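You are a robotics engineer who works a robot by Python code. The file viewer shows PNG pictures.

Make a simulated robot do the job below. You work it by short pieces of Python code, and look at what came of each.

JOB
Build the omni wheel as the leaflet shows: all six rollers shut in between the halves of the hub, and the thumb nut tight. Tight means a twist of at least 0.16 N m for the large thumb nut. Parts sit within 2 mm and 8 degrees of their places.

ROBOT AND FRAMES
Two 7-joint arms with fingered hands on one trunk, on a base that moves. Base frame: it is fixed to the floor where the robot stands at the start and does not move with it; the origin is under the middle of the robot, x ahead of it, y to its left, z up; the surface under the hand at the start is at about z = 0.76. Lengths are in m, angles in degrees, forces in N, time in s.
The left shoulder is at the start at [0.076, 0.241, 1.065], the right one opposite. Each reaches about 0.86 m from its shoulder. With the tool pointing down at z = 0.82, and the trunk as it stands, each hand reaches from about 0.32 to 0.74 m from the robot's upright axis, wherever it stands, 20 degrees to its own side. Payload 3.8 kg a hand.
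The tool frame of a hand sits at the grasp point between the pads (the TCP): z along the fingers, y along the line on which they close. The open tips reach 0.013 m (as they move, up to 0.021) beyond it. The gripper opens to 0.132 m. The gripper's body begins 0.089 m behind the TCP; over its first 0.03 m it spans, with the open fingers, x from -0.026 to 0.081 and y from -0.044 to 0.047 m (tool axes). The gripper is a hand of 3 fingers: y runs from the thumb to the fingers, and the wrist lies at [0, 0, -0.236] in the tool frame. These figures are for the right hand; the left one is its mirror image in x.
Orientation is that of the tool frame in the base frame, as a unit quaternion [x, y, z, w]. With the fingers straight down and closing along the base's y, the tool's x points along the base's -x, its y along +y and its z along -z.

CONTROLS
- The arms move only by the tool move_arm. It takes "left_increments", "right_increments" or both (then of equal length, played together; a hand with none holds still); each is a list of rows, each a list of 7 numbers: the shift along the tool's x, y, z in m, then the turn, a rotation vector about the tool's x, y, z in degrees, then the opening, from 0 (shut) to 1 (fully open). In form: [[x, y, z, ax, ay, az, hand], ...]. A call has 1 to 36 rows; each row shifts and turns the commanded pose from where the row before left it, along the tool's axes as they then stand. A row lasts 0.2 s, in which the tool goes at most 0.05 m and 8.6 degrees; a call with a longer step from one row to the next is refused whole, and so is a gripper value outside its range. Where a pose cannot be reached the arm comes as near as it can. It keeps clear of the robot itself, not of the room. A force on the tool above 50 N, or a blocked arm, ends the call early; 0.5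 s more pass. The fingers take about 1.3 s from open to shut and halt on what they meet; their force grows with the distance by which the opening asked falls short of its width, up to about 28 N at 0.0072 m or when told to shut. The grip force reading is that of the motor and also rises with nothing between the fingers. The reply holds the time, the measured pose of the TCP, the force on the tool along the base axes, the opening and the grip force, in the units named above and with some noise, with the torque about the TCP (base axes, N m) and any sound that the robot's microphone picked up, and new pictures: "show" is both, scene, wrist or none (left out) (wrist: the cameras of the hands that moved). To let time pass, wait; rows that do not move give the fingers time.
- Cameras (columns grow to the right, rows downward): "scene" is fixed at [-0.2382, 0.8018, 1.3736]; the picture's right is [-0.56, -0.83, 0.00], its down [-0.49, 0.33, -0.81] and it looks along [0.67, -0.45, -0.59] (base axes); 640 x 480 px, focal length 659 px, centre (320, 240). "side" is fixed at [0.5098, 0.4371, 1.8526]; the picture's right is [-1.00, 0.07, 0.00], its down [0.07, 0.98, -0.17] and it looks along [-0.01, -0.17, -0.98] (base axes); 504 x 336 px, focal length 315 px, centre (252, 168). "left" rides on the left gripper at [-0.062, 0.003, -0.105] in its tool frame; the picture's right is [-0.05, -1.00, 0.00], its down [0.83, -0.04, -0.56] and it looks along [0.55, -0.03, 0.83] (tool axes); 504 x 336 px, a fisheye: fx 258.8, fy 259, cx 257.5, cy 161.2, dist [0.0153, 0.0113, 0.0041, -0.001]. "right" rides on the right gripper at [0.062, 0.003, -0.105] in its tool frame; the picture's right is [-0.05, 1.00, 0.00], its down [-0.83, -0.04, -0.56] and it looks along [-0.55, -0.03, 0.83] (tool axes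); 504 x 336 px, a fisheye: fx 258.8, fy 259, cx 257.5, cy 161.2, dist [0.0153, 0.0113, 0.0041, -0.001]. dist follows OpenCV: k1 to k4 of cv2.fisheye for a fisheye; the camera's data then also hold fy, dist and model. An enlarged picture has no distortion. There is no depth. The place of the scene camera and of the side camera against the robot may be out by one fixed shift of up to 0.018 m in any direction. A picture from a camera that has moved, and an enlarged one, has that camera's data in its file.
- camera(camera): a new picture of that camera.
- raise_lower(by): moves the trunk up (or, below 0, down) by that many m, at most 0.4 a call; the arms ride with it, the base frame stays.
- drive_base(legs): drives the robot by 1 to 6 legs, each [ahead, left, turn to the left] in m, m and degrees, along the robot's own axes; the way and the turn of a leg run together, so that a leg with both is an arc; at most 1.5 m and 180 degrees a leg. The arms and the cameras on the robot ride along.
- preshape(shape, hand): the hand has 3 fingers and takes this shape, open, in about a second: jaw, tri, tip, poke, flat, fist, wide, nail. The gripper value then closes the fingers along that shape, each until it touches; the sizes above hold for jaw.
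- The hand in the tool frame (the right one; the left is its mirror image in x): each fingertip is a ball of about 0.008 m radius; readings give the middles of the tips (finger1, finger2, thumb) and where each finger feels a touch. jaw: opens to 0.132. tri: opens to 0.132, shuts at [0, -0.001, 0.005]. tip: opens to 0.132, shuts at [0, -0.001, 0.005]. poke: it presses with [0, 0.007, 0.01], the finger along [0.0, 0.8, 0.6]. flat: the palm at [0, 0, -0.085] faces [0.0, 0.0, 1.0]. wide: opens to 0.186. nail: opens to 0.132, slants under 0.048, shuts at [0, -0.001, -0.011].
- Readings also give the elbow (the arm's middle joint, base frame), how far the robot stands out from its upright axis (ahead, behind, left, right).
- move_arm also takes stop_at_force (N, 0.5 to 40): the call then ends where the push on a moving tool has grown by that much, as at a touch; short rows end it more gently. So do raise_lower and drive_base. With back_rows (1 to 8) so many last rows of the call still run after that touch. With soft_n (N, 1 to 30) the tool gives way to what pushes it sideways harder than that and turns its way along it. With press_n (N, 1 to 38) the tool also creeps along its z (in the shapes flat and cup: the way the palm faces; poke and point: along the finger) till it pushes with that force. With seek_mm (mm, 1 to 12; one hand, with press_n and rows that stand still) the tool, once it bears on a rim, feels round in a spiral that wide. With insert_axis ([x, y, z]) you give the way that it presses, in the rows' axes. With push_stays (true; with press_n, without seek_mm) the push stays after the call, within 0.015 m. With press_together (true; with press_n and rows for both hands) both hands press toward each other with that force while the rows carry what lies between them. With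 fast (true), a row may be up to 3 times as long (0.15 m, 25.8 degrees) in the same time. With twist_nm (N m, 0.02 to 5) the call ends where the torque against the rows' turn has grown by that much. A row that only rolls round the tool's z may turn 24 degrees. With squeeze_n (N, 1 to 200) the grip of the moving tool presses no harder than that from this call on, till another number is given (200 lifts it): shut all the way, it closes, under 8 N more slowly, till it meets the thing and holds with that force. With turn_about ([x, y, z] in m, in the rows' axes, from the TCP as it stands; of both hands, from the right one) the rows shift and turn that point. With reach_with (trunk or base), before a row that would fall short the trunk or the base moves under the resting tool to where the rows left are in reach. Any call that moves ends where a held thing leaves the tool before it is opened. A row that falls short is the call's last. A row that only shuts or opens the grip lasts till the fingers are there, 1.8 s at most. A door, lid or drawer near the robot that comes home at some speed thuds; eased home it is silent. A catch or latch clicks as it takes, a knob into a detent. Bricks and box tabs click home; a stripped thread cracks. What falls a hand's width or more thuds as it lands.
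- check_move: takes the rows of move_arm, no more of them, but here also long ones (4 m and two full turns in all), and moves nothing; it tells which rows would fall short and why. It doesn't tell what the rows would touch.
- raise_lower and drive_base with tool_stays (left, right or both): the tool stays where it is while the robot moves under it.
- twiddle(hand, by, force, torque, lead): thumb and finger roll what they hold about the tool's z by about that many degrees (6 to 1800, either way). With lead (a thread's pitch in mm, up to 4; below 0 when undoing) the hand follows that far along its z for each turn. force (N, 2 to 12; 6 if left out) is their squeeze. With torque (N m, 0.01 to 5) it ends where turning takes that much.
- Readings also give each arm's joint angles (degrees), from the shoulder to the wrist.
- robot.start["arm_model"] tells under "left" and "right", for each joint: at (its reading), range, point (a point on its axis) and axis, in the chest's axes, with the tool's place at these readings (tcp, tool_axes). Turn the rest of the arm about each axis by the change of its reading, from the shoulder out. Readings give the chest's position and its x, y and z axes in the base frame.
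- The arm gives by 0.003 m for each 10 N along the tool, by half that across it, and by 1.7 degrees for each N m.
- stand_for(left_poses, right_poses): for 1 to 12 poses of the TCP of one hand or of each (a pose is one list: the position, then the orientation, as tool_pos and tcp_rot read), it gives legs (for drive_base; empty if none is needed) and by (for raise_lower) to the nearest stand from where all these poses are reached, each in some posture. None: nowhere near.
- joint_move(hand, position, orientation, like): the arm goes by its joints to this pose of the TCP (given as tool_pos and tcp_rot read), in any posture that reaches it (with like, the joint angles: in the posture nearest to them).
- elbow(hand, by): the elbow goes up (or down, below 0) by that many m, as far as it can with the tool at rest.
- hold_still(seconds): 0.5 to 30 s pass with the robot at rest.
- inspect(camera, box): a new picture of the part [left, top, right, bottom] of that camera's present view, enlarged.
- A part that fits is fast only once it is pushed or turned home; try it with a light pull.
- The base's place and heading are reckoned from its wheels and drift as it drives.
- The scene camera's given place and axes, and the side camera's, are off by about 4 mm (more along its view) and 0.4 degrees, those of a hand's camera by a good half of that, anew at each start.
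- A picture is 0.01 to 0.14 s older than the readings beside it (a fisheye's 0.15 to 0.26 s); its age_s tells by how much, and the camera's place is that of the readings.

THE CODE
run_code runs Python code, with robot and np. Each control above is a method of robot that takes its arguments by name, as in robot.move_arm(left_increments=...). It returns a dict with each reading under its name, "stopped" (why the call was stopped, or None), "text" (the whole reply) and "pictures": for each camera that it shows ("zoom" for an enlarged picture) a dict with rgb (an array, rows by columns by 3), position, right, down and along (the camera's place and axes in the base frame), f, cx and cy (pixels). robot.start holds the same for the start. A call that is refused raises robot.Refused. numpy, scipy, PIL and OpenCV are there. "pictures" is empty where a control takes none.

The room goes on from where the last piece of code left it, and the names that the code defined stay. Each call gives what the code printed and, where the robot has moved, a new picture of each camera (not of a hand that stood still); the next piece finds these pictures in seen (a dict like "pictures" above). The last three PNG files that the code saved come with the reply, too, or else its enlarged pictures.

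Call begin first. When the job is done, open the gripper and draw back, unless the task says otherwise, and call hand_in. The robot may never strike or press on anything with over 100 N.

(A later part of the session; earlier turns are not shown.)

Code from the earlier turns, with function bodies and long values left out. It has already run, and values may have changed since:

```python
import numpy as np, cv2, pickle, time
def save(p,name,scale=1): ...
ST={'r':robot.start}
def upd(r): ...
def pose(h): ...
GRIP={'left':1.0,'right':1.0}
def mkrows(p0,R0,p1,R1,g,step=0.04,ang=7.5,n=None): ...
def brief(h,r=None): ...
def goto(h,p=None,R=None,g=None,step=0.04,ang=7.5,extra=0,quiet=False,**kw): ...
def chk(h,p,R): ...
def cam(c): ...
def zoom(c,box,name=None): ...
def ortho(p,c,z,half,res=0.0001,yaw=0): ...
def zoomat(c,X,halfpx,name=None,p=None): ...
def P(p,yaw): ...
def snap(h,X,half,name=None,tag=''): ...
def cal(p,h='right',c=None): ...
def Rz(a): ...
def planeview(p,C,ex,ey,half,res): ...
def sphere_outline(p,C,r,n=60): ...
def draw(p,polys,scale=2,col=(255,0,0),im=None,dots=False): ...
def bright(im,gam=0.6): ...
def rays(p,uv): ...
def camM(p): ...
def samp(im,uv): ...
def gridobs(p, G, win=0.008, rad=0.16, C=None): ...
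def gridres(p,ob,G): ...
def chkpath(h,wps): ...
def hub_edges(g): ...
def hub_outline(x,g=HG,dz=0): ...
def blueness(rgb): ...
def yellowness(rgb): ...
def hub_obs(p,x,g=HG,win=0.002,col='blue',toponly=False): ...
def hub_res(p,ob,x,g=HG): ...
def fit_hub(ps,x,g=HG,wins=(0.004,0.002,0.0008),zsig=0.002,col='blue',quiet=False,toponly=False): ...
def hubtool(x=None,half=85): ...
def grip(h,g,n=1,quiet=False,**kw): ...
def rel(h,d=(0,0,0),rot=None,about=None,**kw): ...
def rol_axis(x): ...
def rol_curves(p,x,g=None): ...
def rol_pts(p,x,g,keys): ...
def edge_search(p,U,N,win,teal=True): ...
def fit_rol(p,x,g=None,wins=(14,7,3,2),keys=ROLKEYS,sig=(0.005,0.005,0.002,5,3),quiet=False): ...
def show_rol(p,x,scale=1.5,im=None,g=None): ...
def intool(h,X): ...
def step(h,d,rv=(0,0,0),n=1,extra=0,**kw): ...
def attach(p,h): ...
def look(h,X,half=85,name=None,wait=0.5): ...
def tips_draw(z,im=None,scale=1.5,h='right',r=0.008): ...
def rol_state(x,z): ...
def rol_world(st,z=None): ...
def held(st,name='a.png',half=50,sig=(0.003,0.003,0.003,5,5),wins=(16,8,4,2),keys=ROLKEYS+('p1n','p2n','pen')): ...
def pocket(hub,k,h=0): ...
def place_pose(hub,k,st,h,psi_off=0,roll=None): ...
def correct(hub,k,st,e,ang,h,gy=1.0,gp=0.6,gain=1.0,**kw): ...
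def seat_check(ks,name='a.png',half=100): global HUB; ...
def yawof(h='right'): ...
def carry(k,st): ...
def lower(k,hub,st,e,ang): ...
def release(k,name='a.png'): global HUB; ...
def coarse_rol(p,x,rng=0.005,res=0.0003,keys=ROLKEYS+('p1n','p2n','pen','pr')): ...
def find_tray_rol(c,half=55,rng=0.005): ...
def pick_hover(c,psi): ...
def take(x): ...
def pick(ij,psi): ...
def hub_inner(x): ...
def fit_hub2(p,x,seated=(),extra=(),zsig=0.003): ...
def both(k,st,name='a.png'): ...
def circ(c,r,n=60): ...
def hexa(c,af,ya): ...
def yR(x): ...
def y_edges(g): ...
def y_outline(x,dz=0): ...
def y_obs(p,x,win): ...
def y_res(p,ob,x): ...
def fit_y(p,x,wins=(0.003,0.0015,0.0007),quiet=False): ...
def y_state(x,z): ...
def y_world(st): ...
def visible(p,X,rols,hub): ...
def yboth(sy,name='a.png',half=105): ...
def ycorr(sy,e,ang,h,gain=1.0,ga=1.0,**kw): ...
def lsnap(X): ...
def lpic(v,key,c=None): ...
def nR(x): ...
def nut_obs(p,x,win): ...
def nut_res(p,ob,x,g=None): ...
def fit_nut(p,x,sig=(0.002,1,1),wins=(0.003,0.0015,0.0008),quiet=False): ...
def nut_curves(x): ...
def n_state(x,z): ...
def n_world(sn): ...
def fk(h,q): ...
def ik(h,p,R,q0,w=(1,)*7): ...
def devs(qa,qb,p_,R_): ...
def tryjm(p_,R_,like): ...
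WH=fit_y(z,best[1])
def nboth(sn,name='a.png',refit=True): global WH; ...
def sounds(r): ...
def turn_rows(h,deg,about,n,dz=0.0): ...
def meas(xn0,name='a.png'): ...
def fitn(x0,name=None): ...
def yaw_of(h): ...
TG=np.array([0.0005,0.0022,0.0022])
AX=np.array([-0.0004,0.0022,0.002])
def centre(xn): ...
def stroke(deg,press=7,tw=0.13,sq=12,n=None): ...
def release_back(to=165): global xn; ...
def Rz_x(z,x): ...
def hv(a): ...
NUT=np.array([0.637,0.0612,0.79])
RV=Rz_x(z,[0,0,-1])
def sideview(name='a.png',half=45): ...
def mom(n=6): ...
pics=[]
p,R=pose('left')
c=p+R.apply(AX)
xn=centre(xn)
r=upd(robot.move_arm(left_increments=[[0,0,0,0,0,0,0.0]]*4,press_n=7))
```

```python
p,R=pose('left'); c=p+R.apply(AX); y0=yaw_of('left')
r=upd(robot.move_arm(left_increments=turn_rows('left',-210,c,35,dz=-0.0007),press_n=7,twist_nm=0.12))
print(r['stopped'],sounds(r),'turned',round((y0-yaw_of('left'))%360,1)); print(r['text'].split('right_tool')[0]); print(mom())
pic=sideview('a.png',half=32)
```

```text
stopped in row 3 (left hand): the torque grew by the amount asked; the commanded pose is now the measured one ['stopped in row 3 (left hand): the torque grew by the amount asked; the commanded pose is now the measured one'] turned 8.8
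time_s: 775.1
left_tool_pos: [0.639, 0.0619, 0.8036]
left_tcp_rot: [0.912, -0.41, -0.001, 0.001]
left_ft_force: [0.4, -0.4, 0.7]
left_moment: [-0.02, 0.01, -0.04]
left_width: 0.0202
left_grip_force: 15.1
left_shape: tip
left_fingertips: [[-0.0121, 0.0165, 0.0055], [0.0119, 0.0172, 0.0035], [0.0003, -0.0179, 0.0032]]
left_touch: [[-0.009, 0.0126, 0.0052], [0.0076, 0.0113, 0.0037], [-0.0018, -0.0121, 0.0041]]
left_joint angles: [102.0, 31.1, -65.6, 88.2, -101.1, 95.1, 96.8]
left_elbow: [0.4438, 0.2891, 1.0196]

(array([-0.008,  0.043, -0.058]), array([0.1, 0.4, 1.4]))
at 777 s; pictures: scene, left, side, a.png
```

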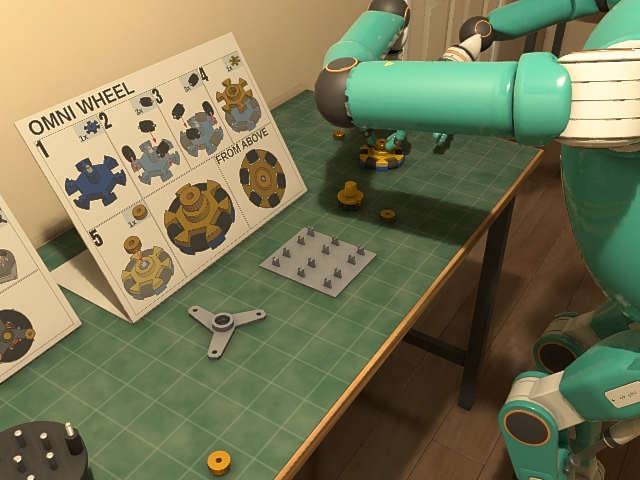

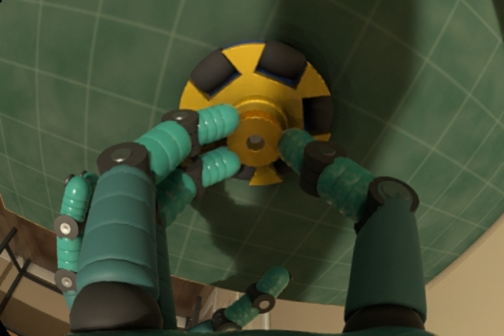

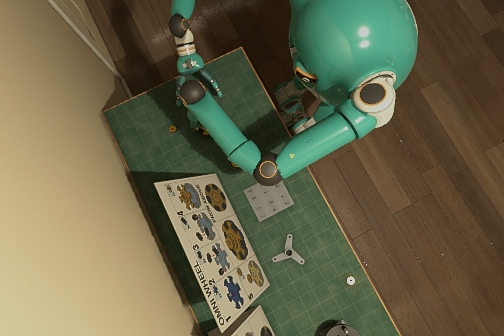

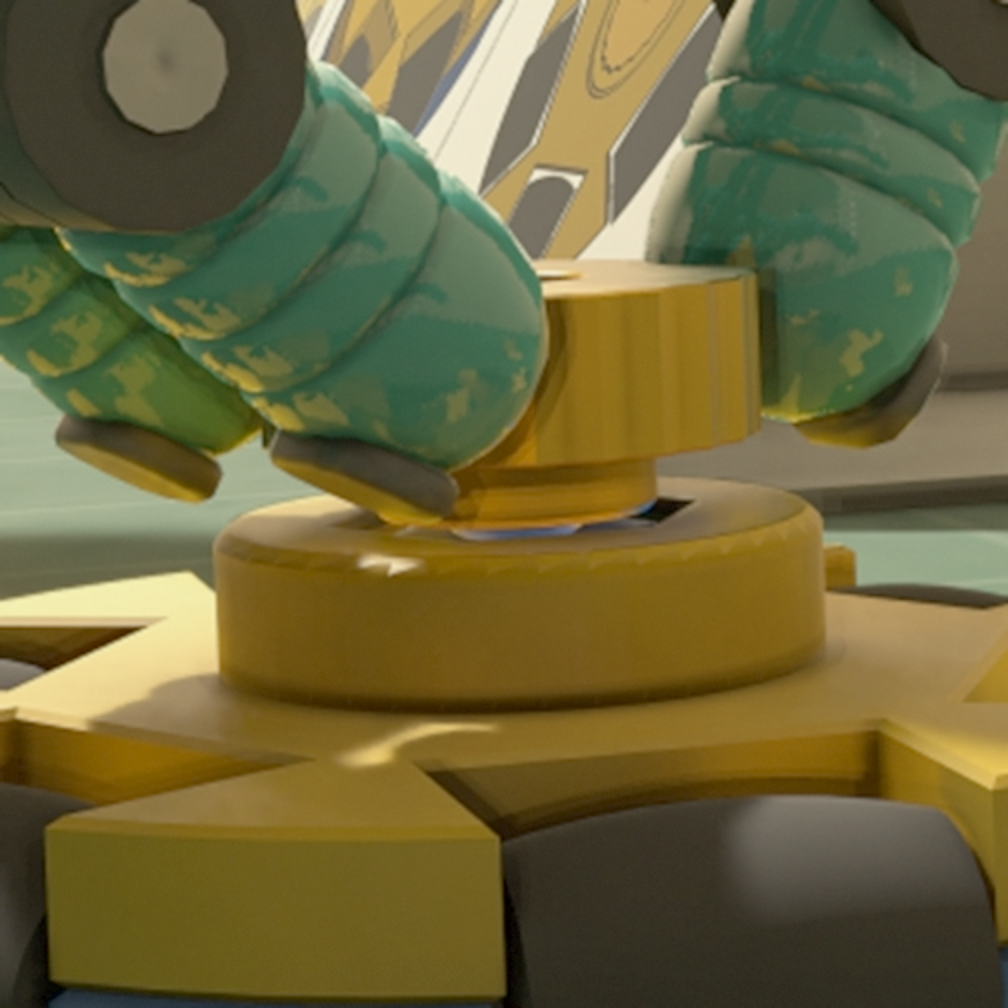

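```python
r=upd(robot.move_arm(left_increments=[[0,0,0,0,0,0,0.0]]*2,squeeze_n=22))
r=upd(robot.move_arm(left_increments=[[0,0,0,0,0,0,0.0]]*5,press_n=12))
print('start',mom(4))
p,R=pose('left'); c=p+R.apply(AX); y0=yaw_of('left')
pics=[]
pic=look('right',NUT,32,wait=0); pics.append(bright(pic['rgb'][::-1,::-1].copy(),0.65))
for k in range(5):
    r=upd(robot.move_arm(left_increments=turn_rows('left',-3,c,2),press_n=12))
    m=mom(5)
    print(k,r['stopped'],sounds(r),round(y0-yaw_of('left'),1),r['left_moment'],m,ST['r']['left_touch'])
    pic=look('right',NUT,32,wait=0); pics.append(bright(pic['rgb'][::-1,::-1].copy(),0.65))
    if m[0][2]>0.22: break
while len(pics)<6: pics.append(pics[0]*0)
save(np.vstack([np.hstack(pics[:3]),np.hstack(pics[3:])]),'a.png')
```

```text
start (array([-0.012,  0.082, -0.048]), array([-1.1,  1.6, 12. ]))
0 None [] 2.4 [-0.01, 0.08, 0.01] (array([-0.018,  0.06 ,  0.03 ]), array([-1.3,  1.4, 12. ])) [[-0.0091, 0.0136, 0.0046], [0.0088, 0.0126, 0.0038], [0.0003, -0.011, 0.0033]]
1 None [] 5.4 [-0.01, 0.04, 0.13] (array([-0.018,  0.078,  0.134]), array([-1.1,  1.5, 12. ])) [[-0.0072, 0.014, 0.005], [0.0078, 0.0137, 0.0039], [-0.0003, -0.0105, 0.0034]]
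2 None [] 8.2 [-0.02, 0.07, 0.22] (array([-0.03 ,  0.09 ,  0.222]), array([-1.1,  0.9,  9.9])) [[-0.0085, 0.0136, 0.005], [0.0077, 0.0131, 0.0036], [-0.0001, -0.0109, 0.0021]]
at 787 s; pictures: scene, left, side, a.png
```

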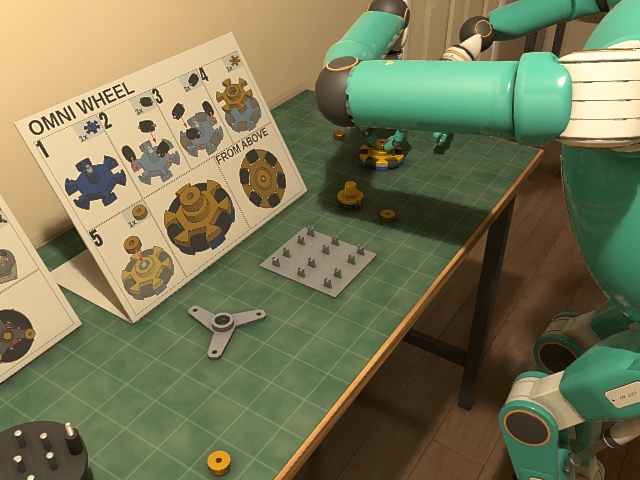

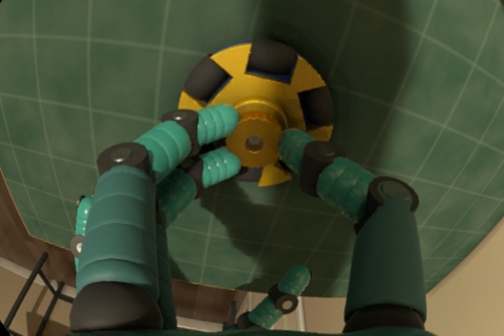

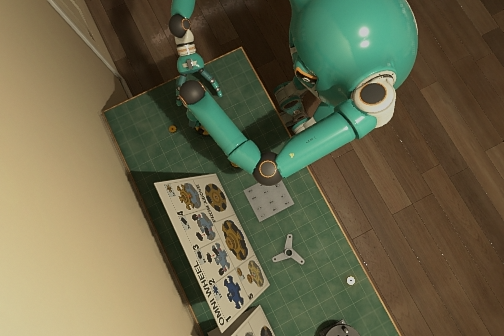

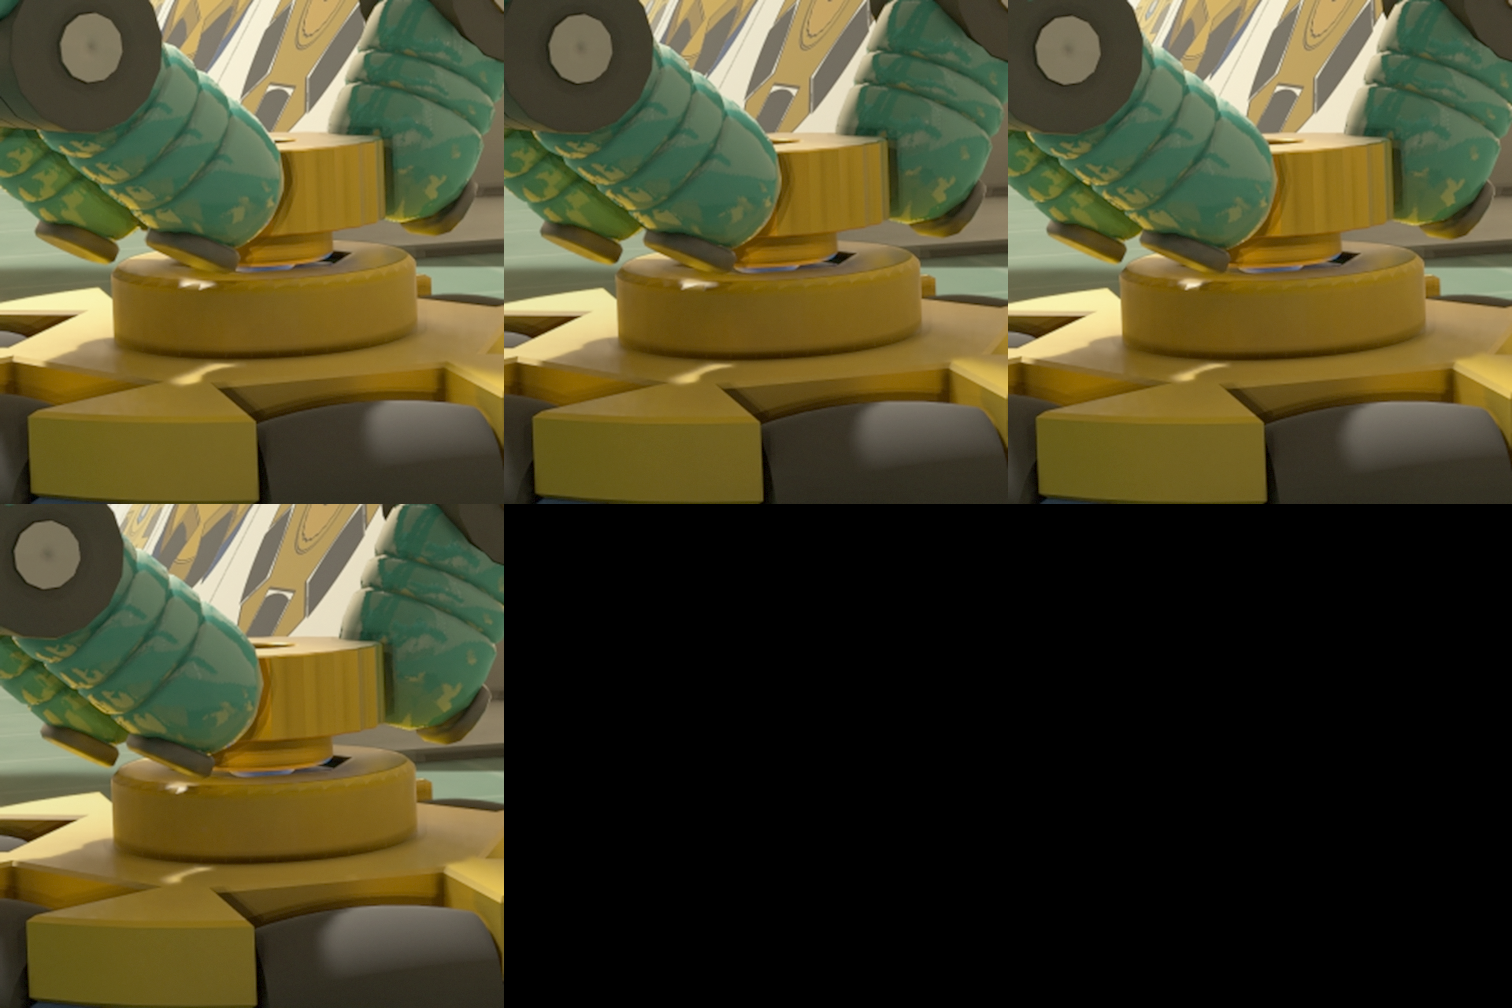

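```python
p,R=pose('left'); c=p+R.apply(AX)
r=upd(robot.move_arm(left_increments=turn_rows('left',5,c,2)))
r=upd(robot.hold_still(seconds=0.5)); print(r['left_moment'],r['left_mean force'])
release_back(to=120)
TG[2]=0.0064
xn=centre(xn)
print('free',mom(10))
pic0=look('right',NUT,32,wait=0)
r=upd(robot.move_arm(left_increments=[[0,0,0,0,0,0,0.0]],squeeze_n=27)); GRIP['left']=0.0
r=upd(robot.move_arm(left_increments=[[0,0,0,0,0,0,0.0]]*5,press_n=13))
print(r['text'].split('right_tool')[0]); print(mom(5))
pic=look('right',NUT,32,wait=0)
save(np.hstack([bright(q['rgb'][::-1,::-1].copy(),0.65) for q in (pic0,pic)]),'a.png',1.5)
```

```text
[-0.07, 0.07, -0.01] [-1.14, 1.35, 11.79]
back None [102.3, 31.3, -66.3, 88.0, -100.7, 94.4, 85.2]
nut [ 0.6378  0.0604  0.801  -0.4161  0.2316] in tool [0.1 2.  1.8]
nut [ 0.6378  0.0608  0.8004 -0.4017  0.2749] in tool [0.2 2.1 6.1]
free (array([-0.003, -0.015,  0.004]), array([0.3, 0.2, 0.2]))
time_s: 798.9
left_tool_pos: [0.6398, 0.061, 0.8095]
left_tcp_rot: [0.867, -0.499, 0.001, 0.0]
left_ft_force: [-2.9, 0.0, 11.6]
left_mean force: [-2.0, 0.67, 11.51]
left_moment: [0.02, 0.0, 0.05]
left_width: 0.0184
left_grip_force: 26.3
left_shape: tip
left_fingertips: [[-0.0121, 0.0164, 0.004], [0.0126, 0.0152, 0.0044], [-0.0003, -0.0096, 0.0011]]
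left_touch: [[-0.0074, 0.0143, 0.0112], [0.0071, 0.0123, 0.0103], [0.0002, -0.0109, 0.0104]]
left_joint angles: [102.8, 31.4, -65.9, 88.2, -100.3, 94.8, 85.4]
left_elbow: [0.4454, 0.2879, 1.0252]

(array([0.02, 0.01, 0.05]), array([-2.5,  0.4, 11.6]))
at 800 s; pictures: scene, left, side, a.png
```

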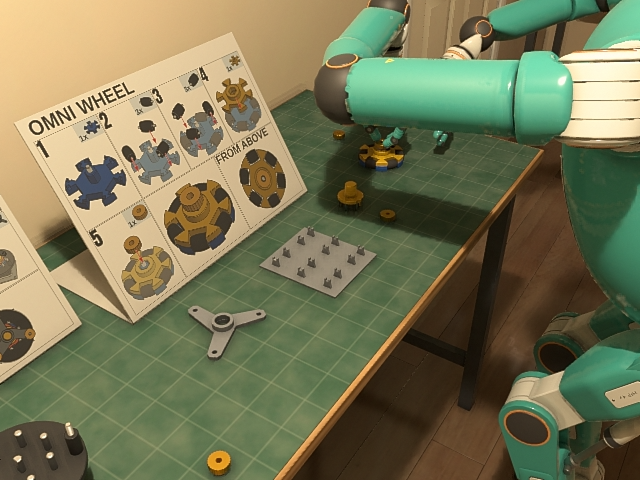

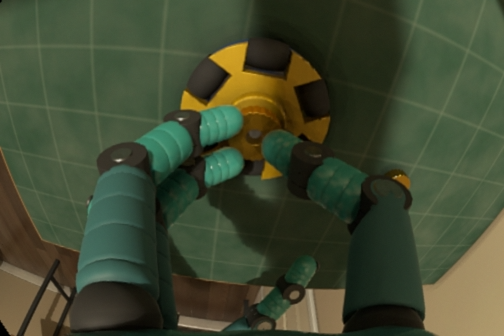

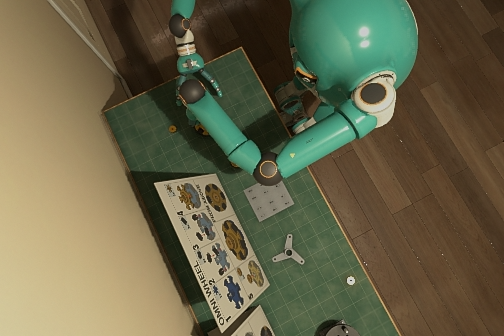

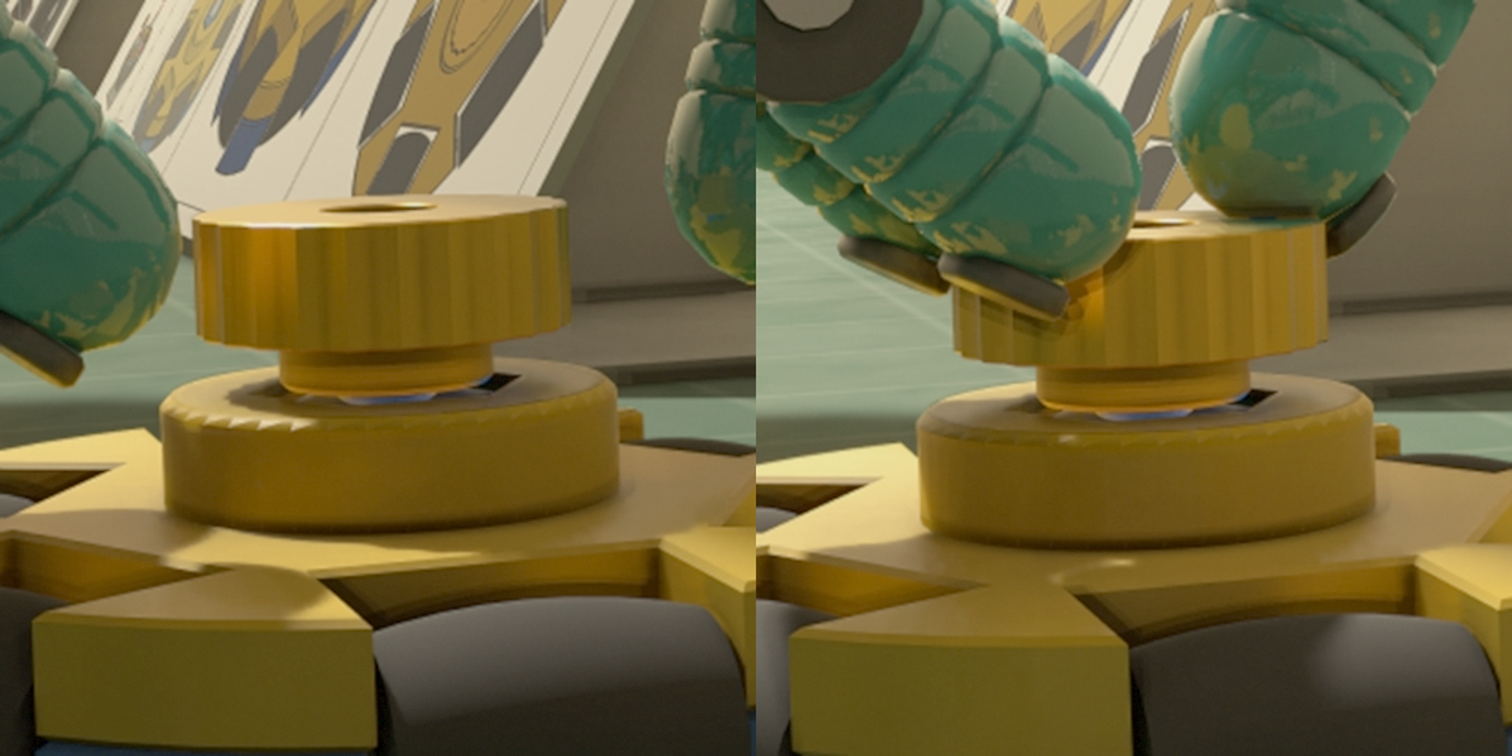

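```python
step('left',[0,0,-0.003],extra=1)
grip('left',0.33,2,quiet=True)
xn,t=fitn(xn)
TG[2]=0.0050
step('left',t-TG,extra=1)
xn=centre(xn)
r=upd(robot.move_arm(left_increments=[[0,0,0,0,0,0,0.0]],squeeze_n=14)); GRIP['left']=0.0
r=upd(robot.move_arm(left_increments=[[0,0,0,0,0,0,0.0]]*4,press_n=6))
print(r['left_fingertips'],r['left_touch'])
r=upd(robot.move_arm(left_increments=[[0,0,0,0,0,0,0.0]]*3,squeeze_n=27))
r=upd(robot.move_arm(left_increments=[[0,0,0,0,0,0,0.0]]*5,press_n=12))
print(r['text'].split('right_tool')[0]); print(mom(5))
pic=sideview('a.png',half=32)
```

```text
nut [ 0.6379  0.0604  0.8014 -0.0984  0.3729] in tool [-0.5  1.7  8.3]
nut [ 0.6385  0.0606  0.8002 -0.1892  0.5229] in tool [1.3 2.8 1.9]
nut [ 0.6383  0.0613  0.8005 -0.2908  0.3019] in tool [0.5 1.2 5.4]
nut [ 0.6386  0.0598  0.8003 -0.211   0.3307] in tool [0.1 2.8 5.2]
[[-0.0121, 0.0179, 0.0051], [0.0113, 0.0175, 0.0053], [-0.0001, -0.017, 0.0032]] [[-0.0079, 0.0142, 0.0046], [0.0085, 0.0126, 0.0047], [0.0011, -0.0111, 0.0033]]
time_s: 810.8
left_tool_pos: [0.641, 0.0632, 0.8032]
left_tcp_rot: [0.868, -0.497, 0.001, -0.002]
left_ft_force: [-1.7, 1.4, 12.0]
left_mean force: [-1.38, 0.85, 9.53]
left_moment: [-0.02, 0.08, 0.05]
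left_width: 0.0217
left_grip_force: 27.1
left_shape: tip
left_fingertips: [[-0.0117, 0.0171, 0.0048], [0.0123, 0.0183, 0.0037], [-0.0001, -0.016, 0.0033]]
left_touch: [[-0.0085, 0.0137, 0.0055], [0.0085, 0.014, 0.0041], [0.0009, -0.011, 0.0032]]
left_joint angles: [102.5, 31.3, -66.3, 88.1, -101.0, 94.5, 85.4]
left_elbow: [0.4459, 0.288, 1.0231]

(array([-0.006,  0.062,  0.022]), array([-1.7,  1.3, 11.2]))
at 813 s; pictures: scene, left, side, a.png
```

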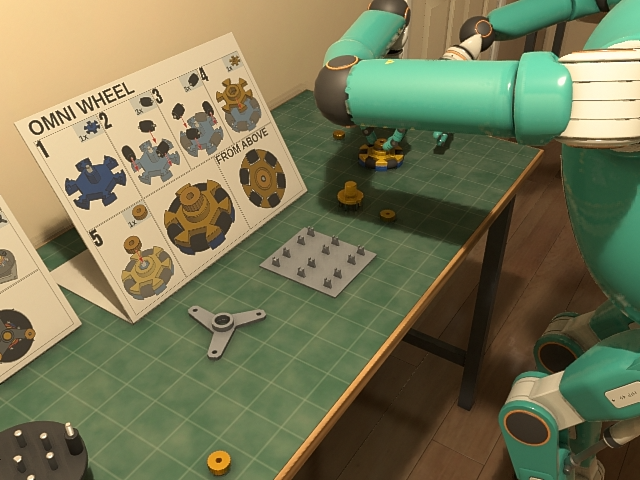

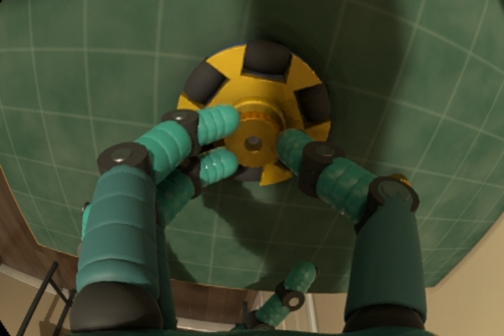

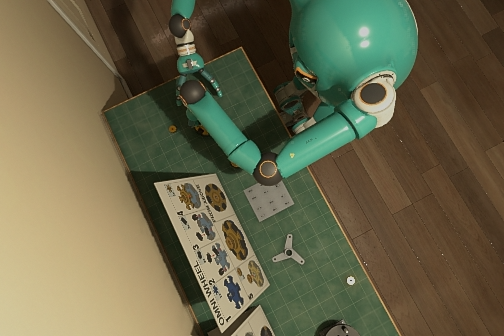

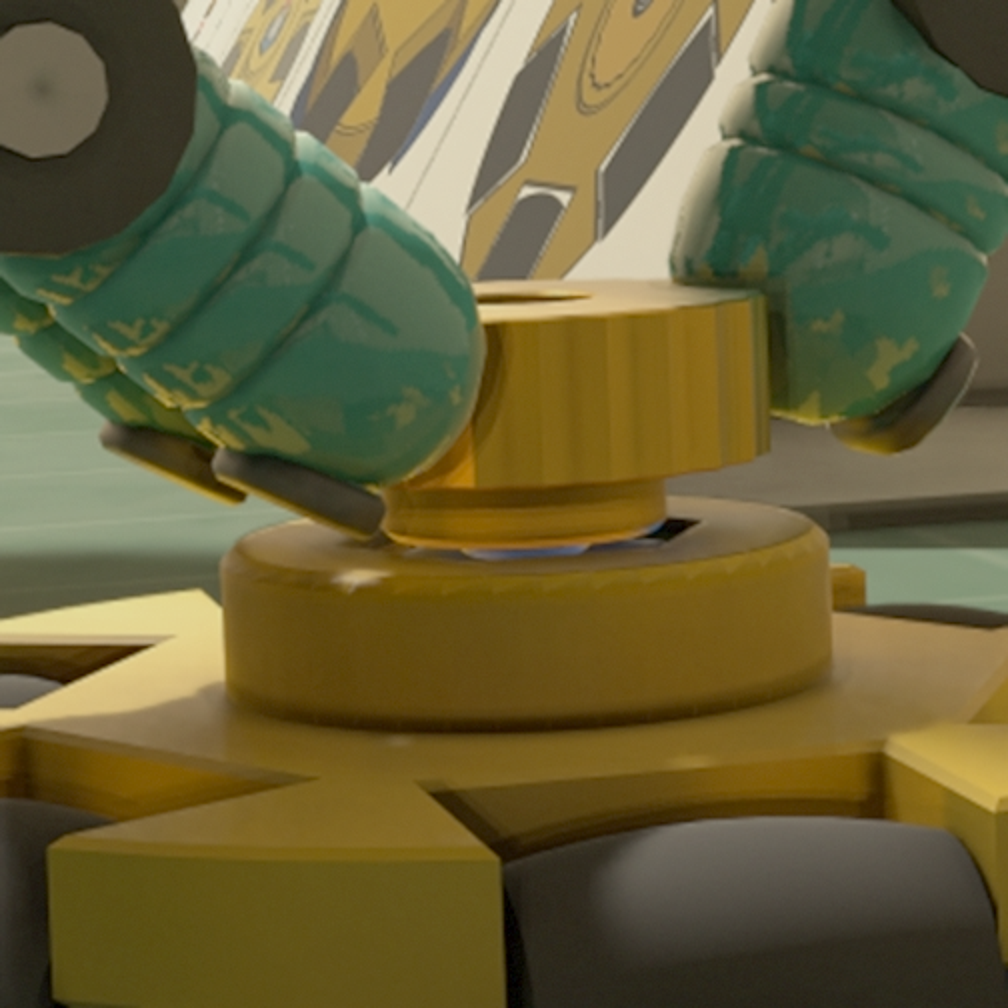

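```python
p,R=pose('left'); c=p+R.apply(AX); y0=yaw_of('left')
pics=[]; raw=[]
pic=look('right',NUT,32,wait=0); pics.append(bright(pic['rgb'][::-1,::-1].copy(),0.65))
for k,d in enumerate((4,2,2,2,2)):
    r=upd(robot.move_arm(left_increments=turn_rows('left',-d,c,2),press_n=13))
    m=mom(6)
    print(k,r['stopped'],sounds(r),round(y0-yaw_of('left'),1),r['left_moment'],m,ST['r']['left_touch'])
    pic=look('right',NUT,32,wait=0); pics.append(bright(pic['rgb'][::-1,::-1].copy(),0.65))
    if m[0][2]>0.25: break
while len(pics)<6: pics.append(pics[0]*0)
save(np.vstack([np.hstack(pics[:3]),np.hstack(pics[3:])]),'a.png')
```

```text
0 None [] 3.9 [-0.03, 0.1, 0.18] (array([-0.035,  0.072,  0.15 ]), array([-1.8,  1.1, 11.4])) [[-0.0081, 0.0131, 0.0045], [0.0086, 0.0137, 0.0039], [0.0011, -0.0101, 0.0034]]
1 None [] 6.2 [-0.05, 0.11, 0.15] (array([-0.03 ,  0.073,  0.138]), array([-0.2,  0.3, 12.8])) [[-0.0096, 0.0137, 0.0052], [0.0079, 0.0128, 0.0037], [0.0, -0.0112, 0.0026]]
2 None [] 8.0 [-0.05, 0.1, 0.13] (array([-0.013,  0.105,  0.103]), array([-1.5, -0.6, 11.3])) [[-0.0088, 0.0126, 0.0054], [0.0094, 0.0137, 0.0044], [-0.0009, -0.0107, 0.0033]]
3 None [] 10.0 [-0.07, 0.1, 0.14] (array([-0.022,  0.103,  0.137]), array([-1.5, -1.2, 12.3])) [[-0.0084, 0.0135, 0.0038], [0.0087, 0.0117, 0.0026], [-0.0011, -0.0115, 0.0029]]
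4 None [] 11.9 [-0.05, 0.12, 0.15] (array([-0.037,  0.115,  0.172]), array([-1.4, -1. , 12.8])) [[-0.009, 0.0147, 0.0034], [0.0073, 0.0115, 0.004], [-0.0014, -0.0105, 0.0028]]
at 826 s; pictures: scene, left, side, a.png
```

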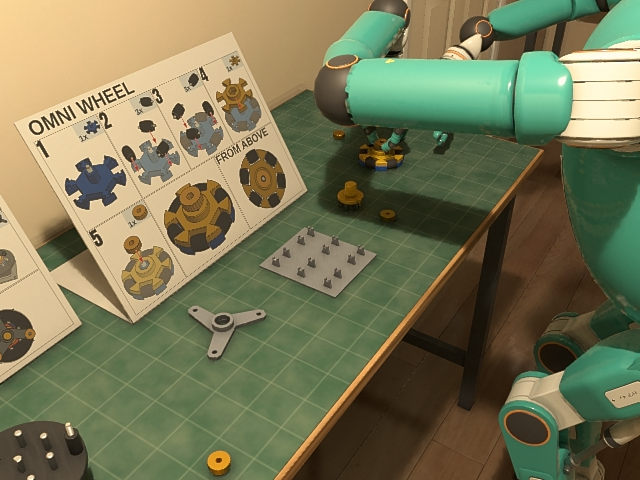

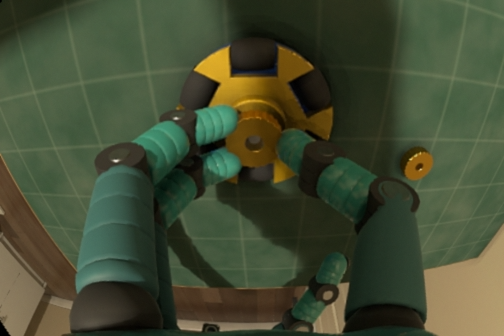

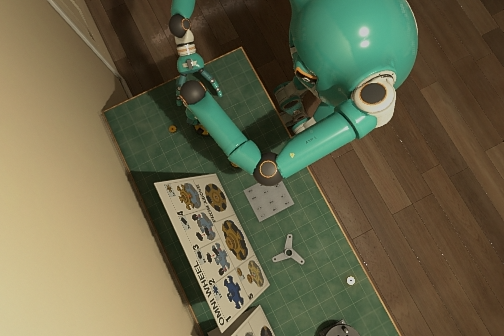

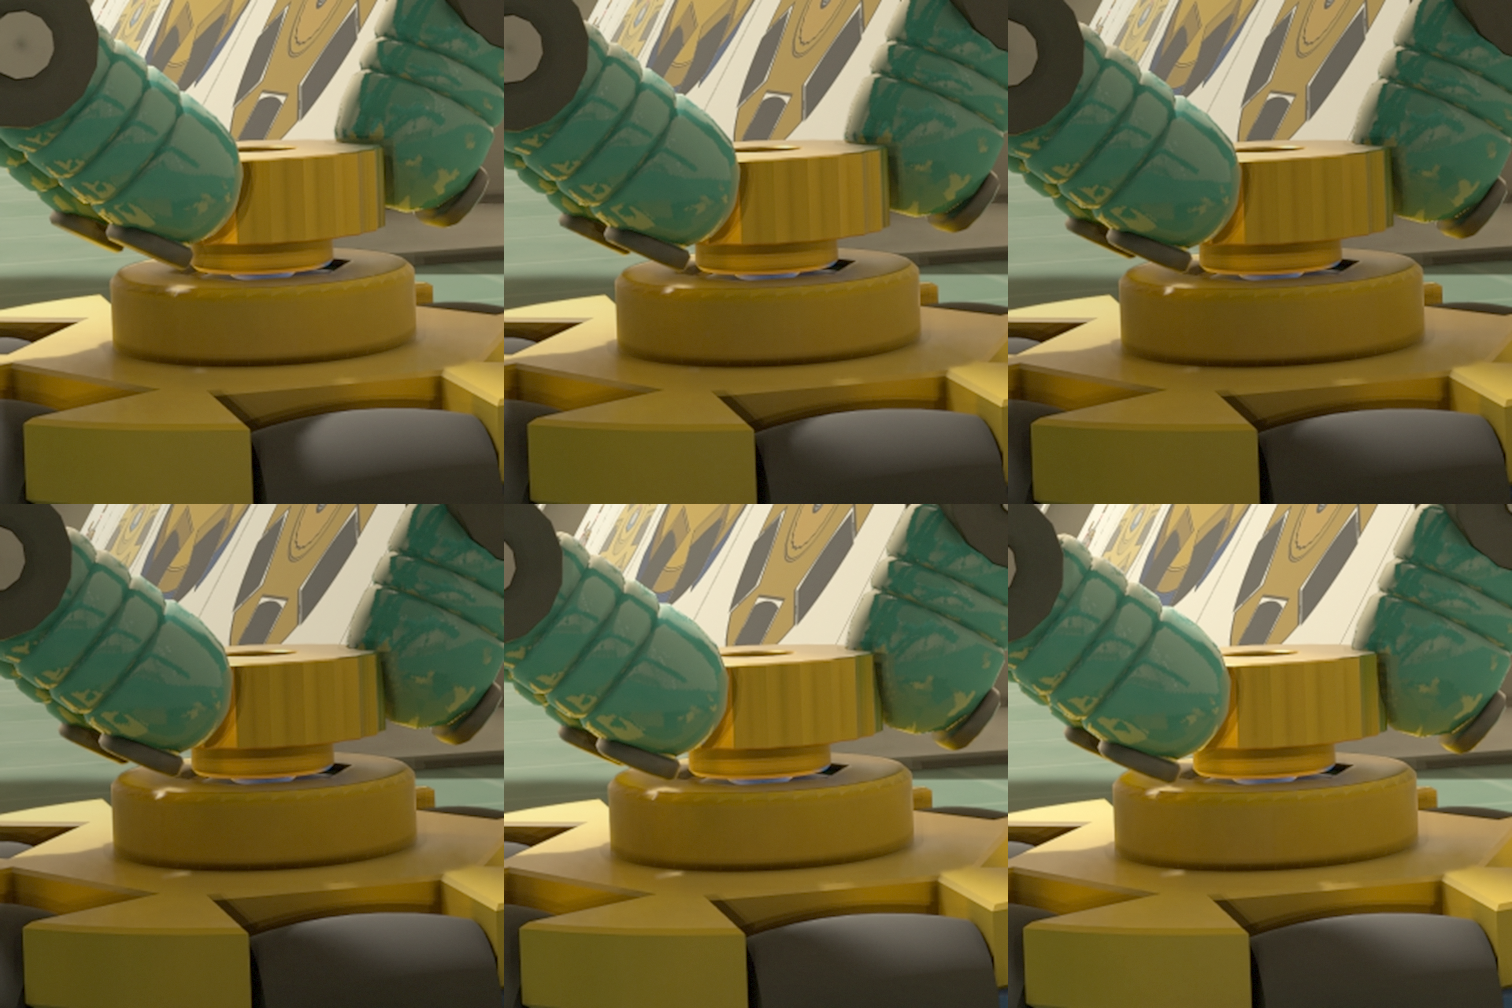

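```python
p,R=pose('left'); c=p+R.apply(AX)
r=upd(robot.move_arm(left_increments=turn_rows('left',3.5,c,2)))
r=upd(robot.hold_still(seconds=0.5)); print(r['left_moment'],r['left_mean force'])
step('left',[0,0,-0.003],extra=1)
grip('left',0.33,2,quiet=True)
step('left',[0,0,-0.004],extra=1); brief('left')
grip('right',0.6,2)
upd(robot.hold_still(seconds=0.5))
z=look('left',np.r_[0.638,0.0605,0.7817],100,wait=0); w=fit_y(z,np.r_[0.638,0.0605,0.7817,54,0,0],quiet=True); print(w)
save(draw(dict(z,rgb=bright(z['rgb'],0.7)),[y_outline(w)],1.5),'a.png')
pic=sideview('b.png',half=32)
print(ST['r']['right_fingertips'])
```

```text
[-0.06, 0.09, -0.06] [-1.22, -0.18, 12.84]
left pos [0.6409 0.0618 0.8011] yaw 111.8 z [ 0.0077 -0.0028 -1.    ] F [-0.1, -0.3, 0.5] M [0.02, 0.04, -0.01] w 0.043 gf 0.0 stop None
right pos [ 0.654  -0.0232  0.8077] yaw 99.6 z [-0.1372  0.8082 -0.5727] F [0.3, -0.1, 0.2] M [-0.01, 0.01, -0.03] w 0.079 gf 0.1 stop None
  tips [[0.011, 0.0457, 0.005], [-0.013, 0.0461, 0.0059], [0.0001, -0.0481, 0.0037]] {}
[ 0.6394  0.0608  0.7811 51.8766  0.1006  0.2715]
[[0.012, 0.0468, 0.0051], [-0.0117, 0.0471, 0.0058], [0.0001, -0.0481, 0.0037]]
at 833 s; pictures: scene, right, left, side, a.png, b.png
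```

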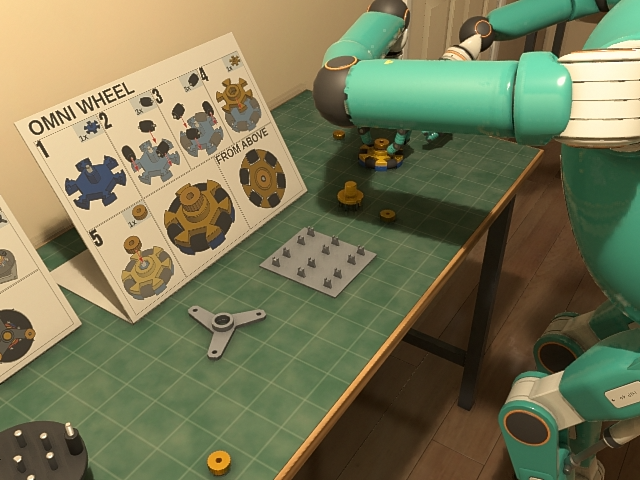

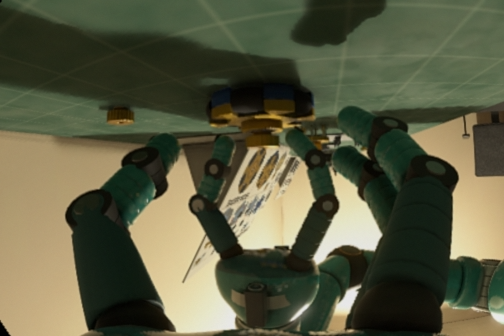

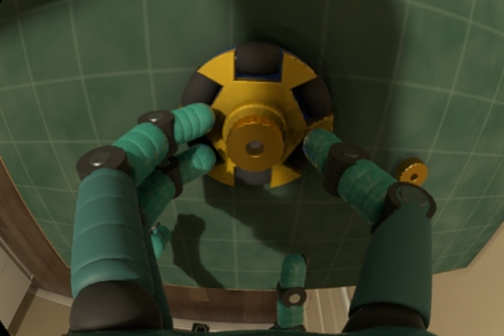

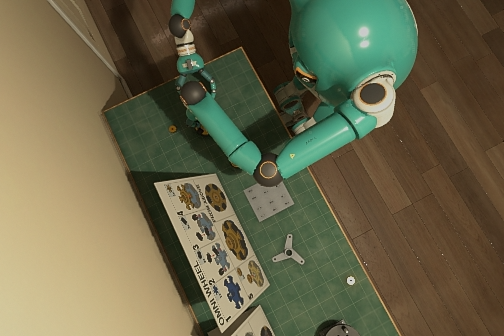

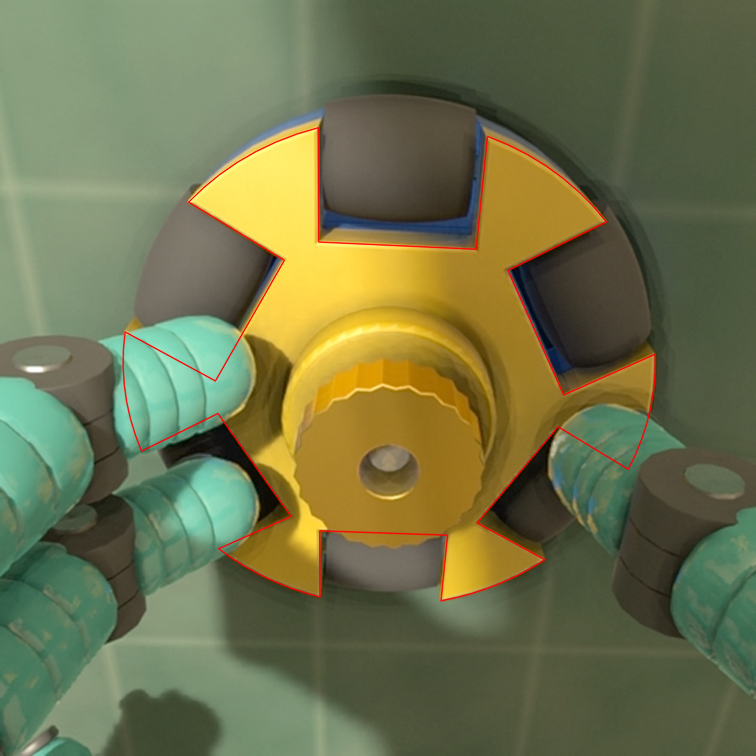

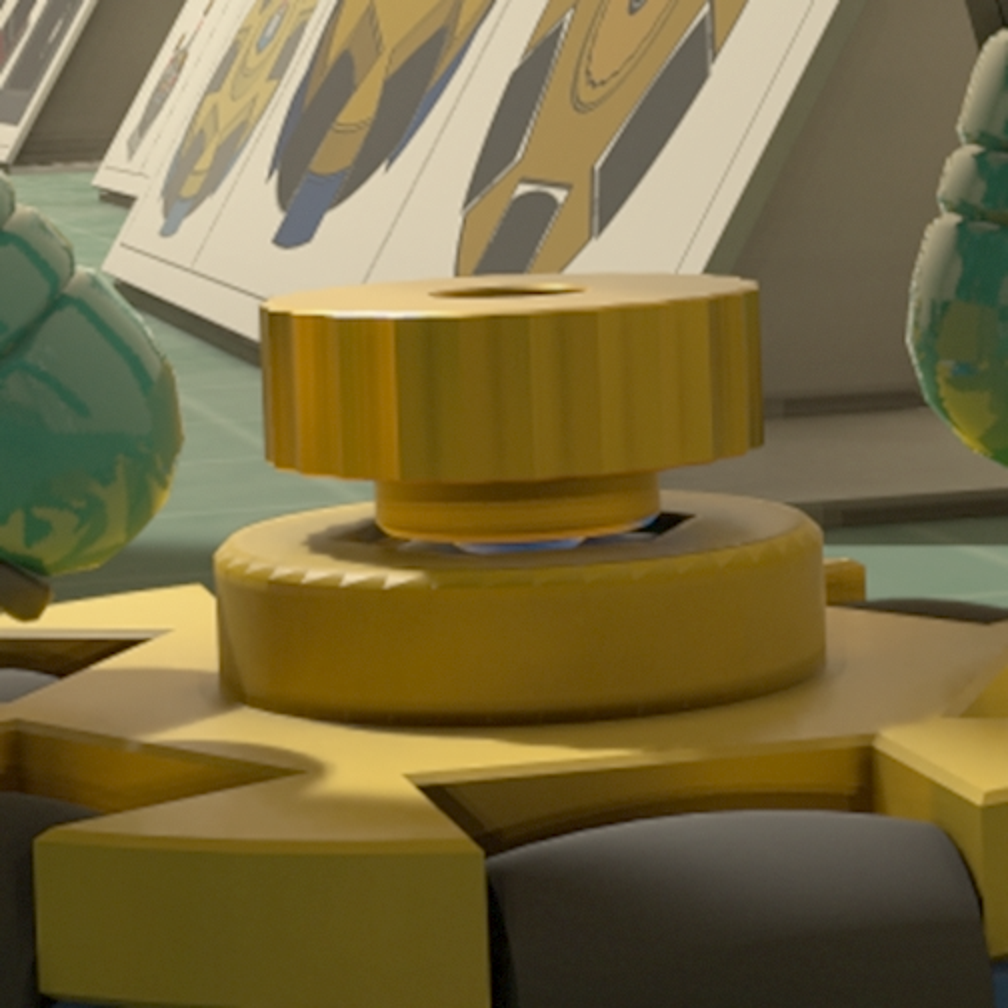

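```python
WH=np.r_[w[:2],0.7815,w[3],0,0]
step('left',[0,0,-0.004],extra=1)
p,R=pose('left'); c=p+R.apply(AX)
r=upd(robot.move_arm(left_increments=turn_rows('left',32,c,4),stop_at_force=8)); brief('left')
grip('right',0.8,2)
th=np.array(ST['r']['right_fingertips'][2]); print(th)
TP=WH[:3]+0.0365*hv(WH[3]-90)+[0,0,0.0087]
pr=TP-RV.apply(th); print(TP,pr)
print(chk('right',pr,RV))
goto('right',pr+[0,0,0.014]-0.025*hv(100),RV,step=0.01,stop_at_force=4)
goto('right',pr+[0,0,0.012],RV,step=0.006,stop_at_force=4)
z=look('left',WH[:3],115,wait=0.5)
p,R=pose('right'); T=p+R.apply(ST['r']['right_fingertips'][2])
save(draw(dict(z,rgb=bright(z['rgb'],0.7)),[y_outline(WH),circ(T,0.0087),circ(np.r_[T[:2],0.7815],0.002)],1.5),'a.png')
pic=sideview('b.png',half=90)
```

```text
left pos [0.6401 0.0631 0.8059] yaw 143.6 z [ 0.0025  0.0076 -1.    ] F [0.6, 0.3, 0.3] M [0.0, 0.0, 0.04] w 0.043 gf 0.0 stop None
right pos [ 0.654  -0.0232  0.8077] yaw 99.6 z [-0.1372  0.8082 -0.5727] F [0.3, 0.0, 0.8] M [-0.03, 0.03, 0.05] w 0.106 gf 0.1 stop None
  tips [[0.0111, 0.0604, 0.0047], [-0.0118, 0.0613, 0.0063], [-0.0002, -0.0617, 0.0033]] {}
[-0.0002 -0.0617  0.0033]
[0.6681 0.0383 0.7902] [0.6078 0.0248 0.7919]
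every row is in reach
right fingertips at the last pose, as now bent (base frame): [[0.549, 0.011, 0.779], [0.546, 0.025, 0.798], [0.669, 0.038, 0.79]]
right pos [ 0.6127 -0.0006  0.8075] yaw 100.1 z [-0.1435  0.807  -0.5728] F [-1.2, -0.5, 0.3] M [0.0, 0.02, 0.0] w 0.106 gf 0.1 stop None
right pos [0.6075 0.0242 0.8027] yaw 100.0 z [-0.1422  0.8073 -0.5727] F [-0.5, -0.2, 0.1] M [-0.03, 0.03, -0.01] w 0.106 gf 0.1 stop None
at 841 s; pictures: scene, right, left, side, a.png, b.png
```

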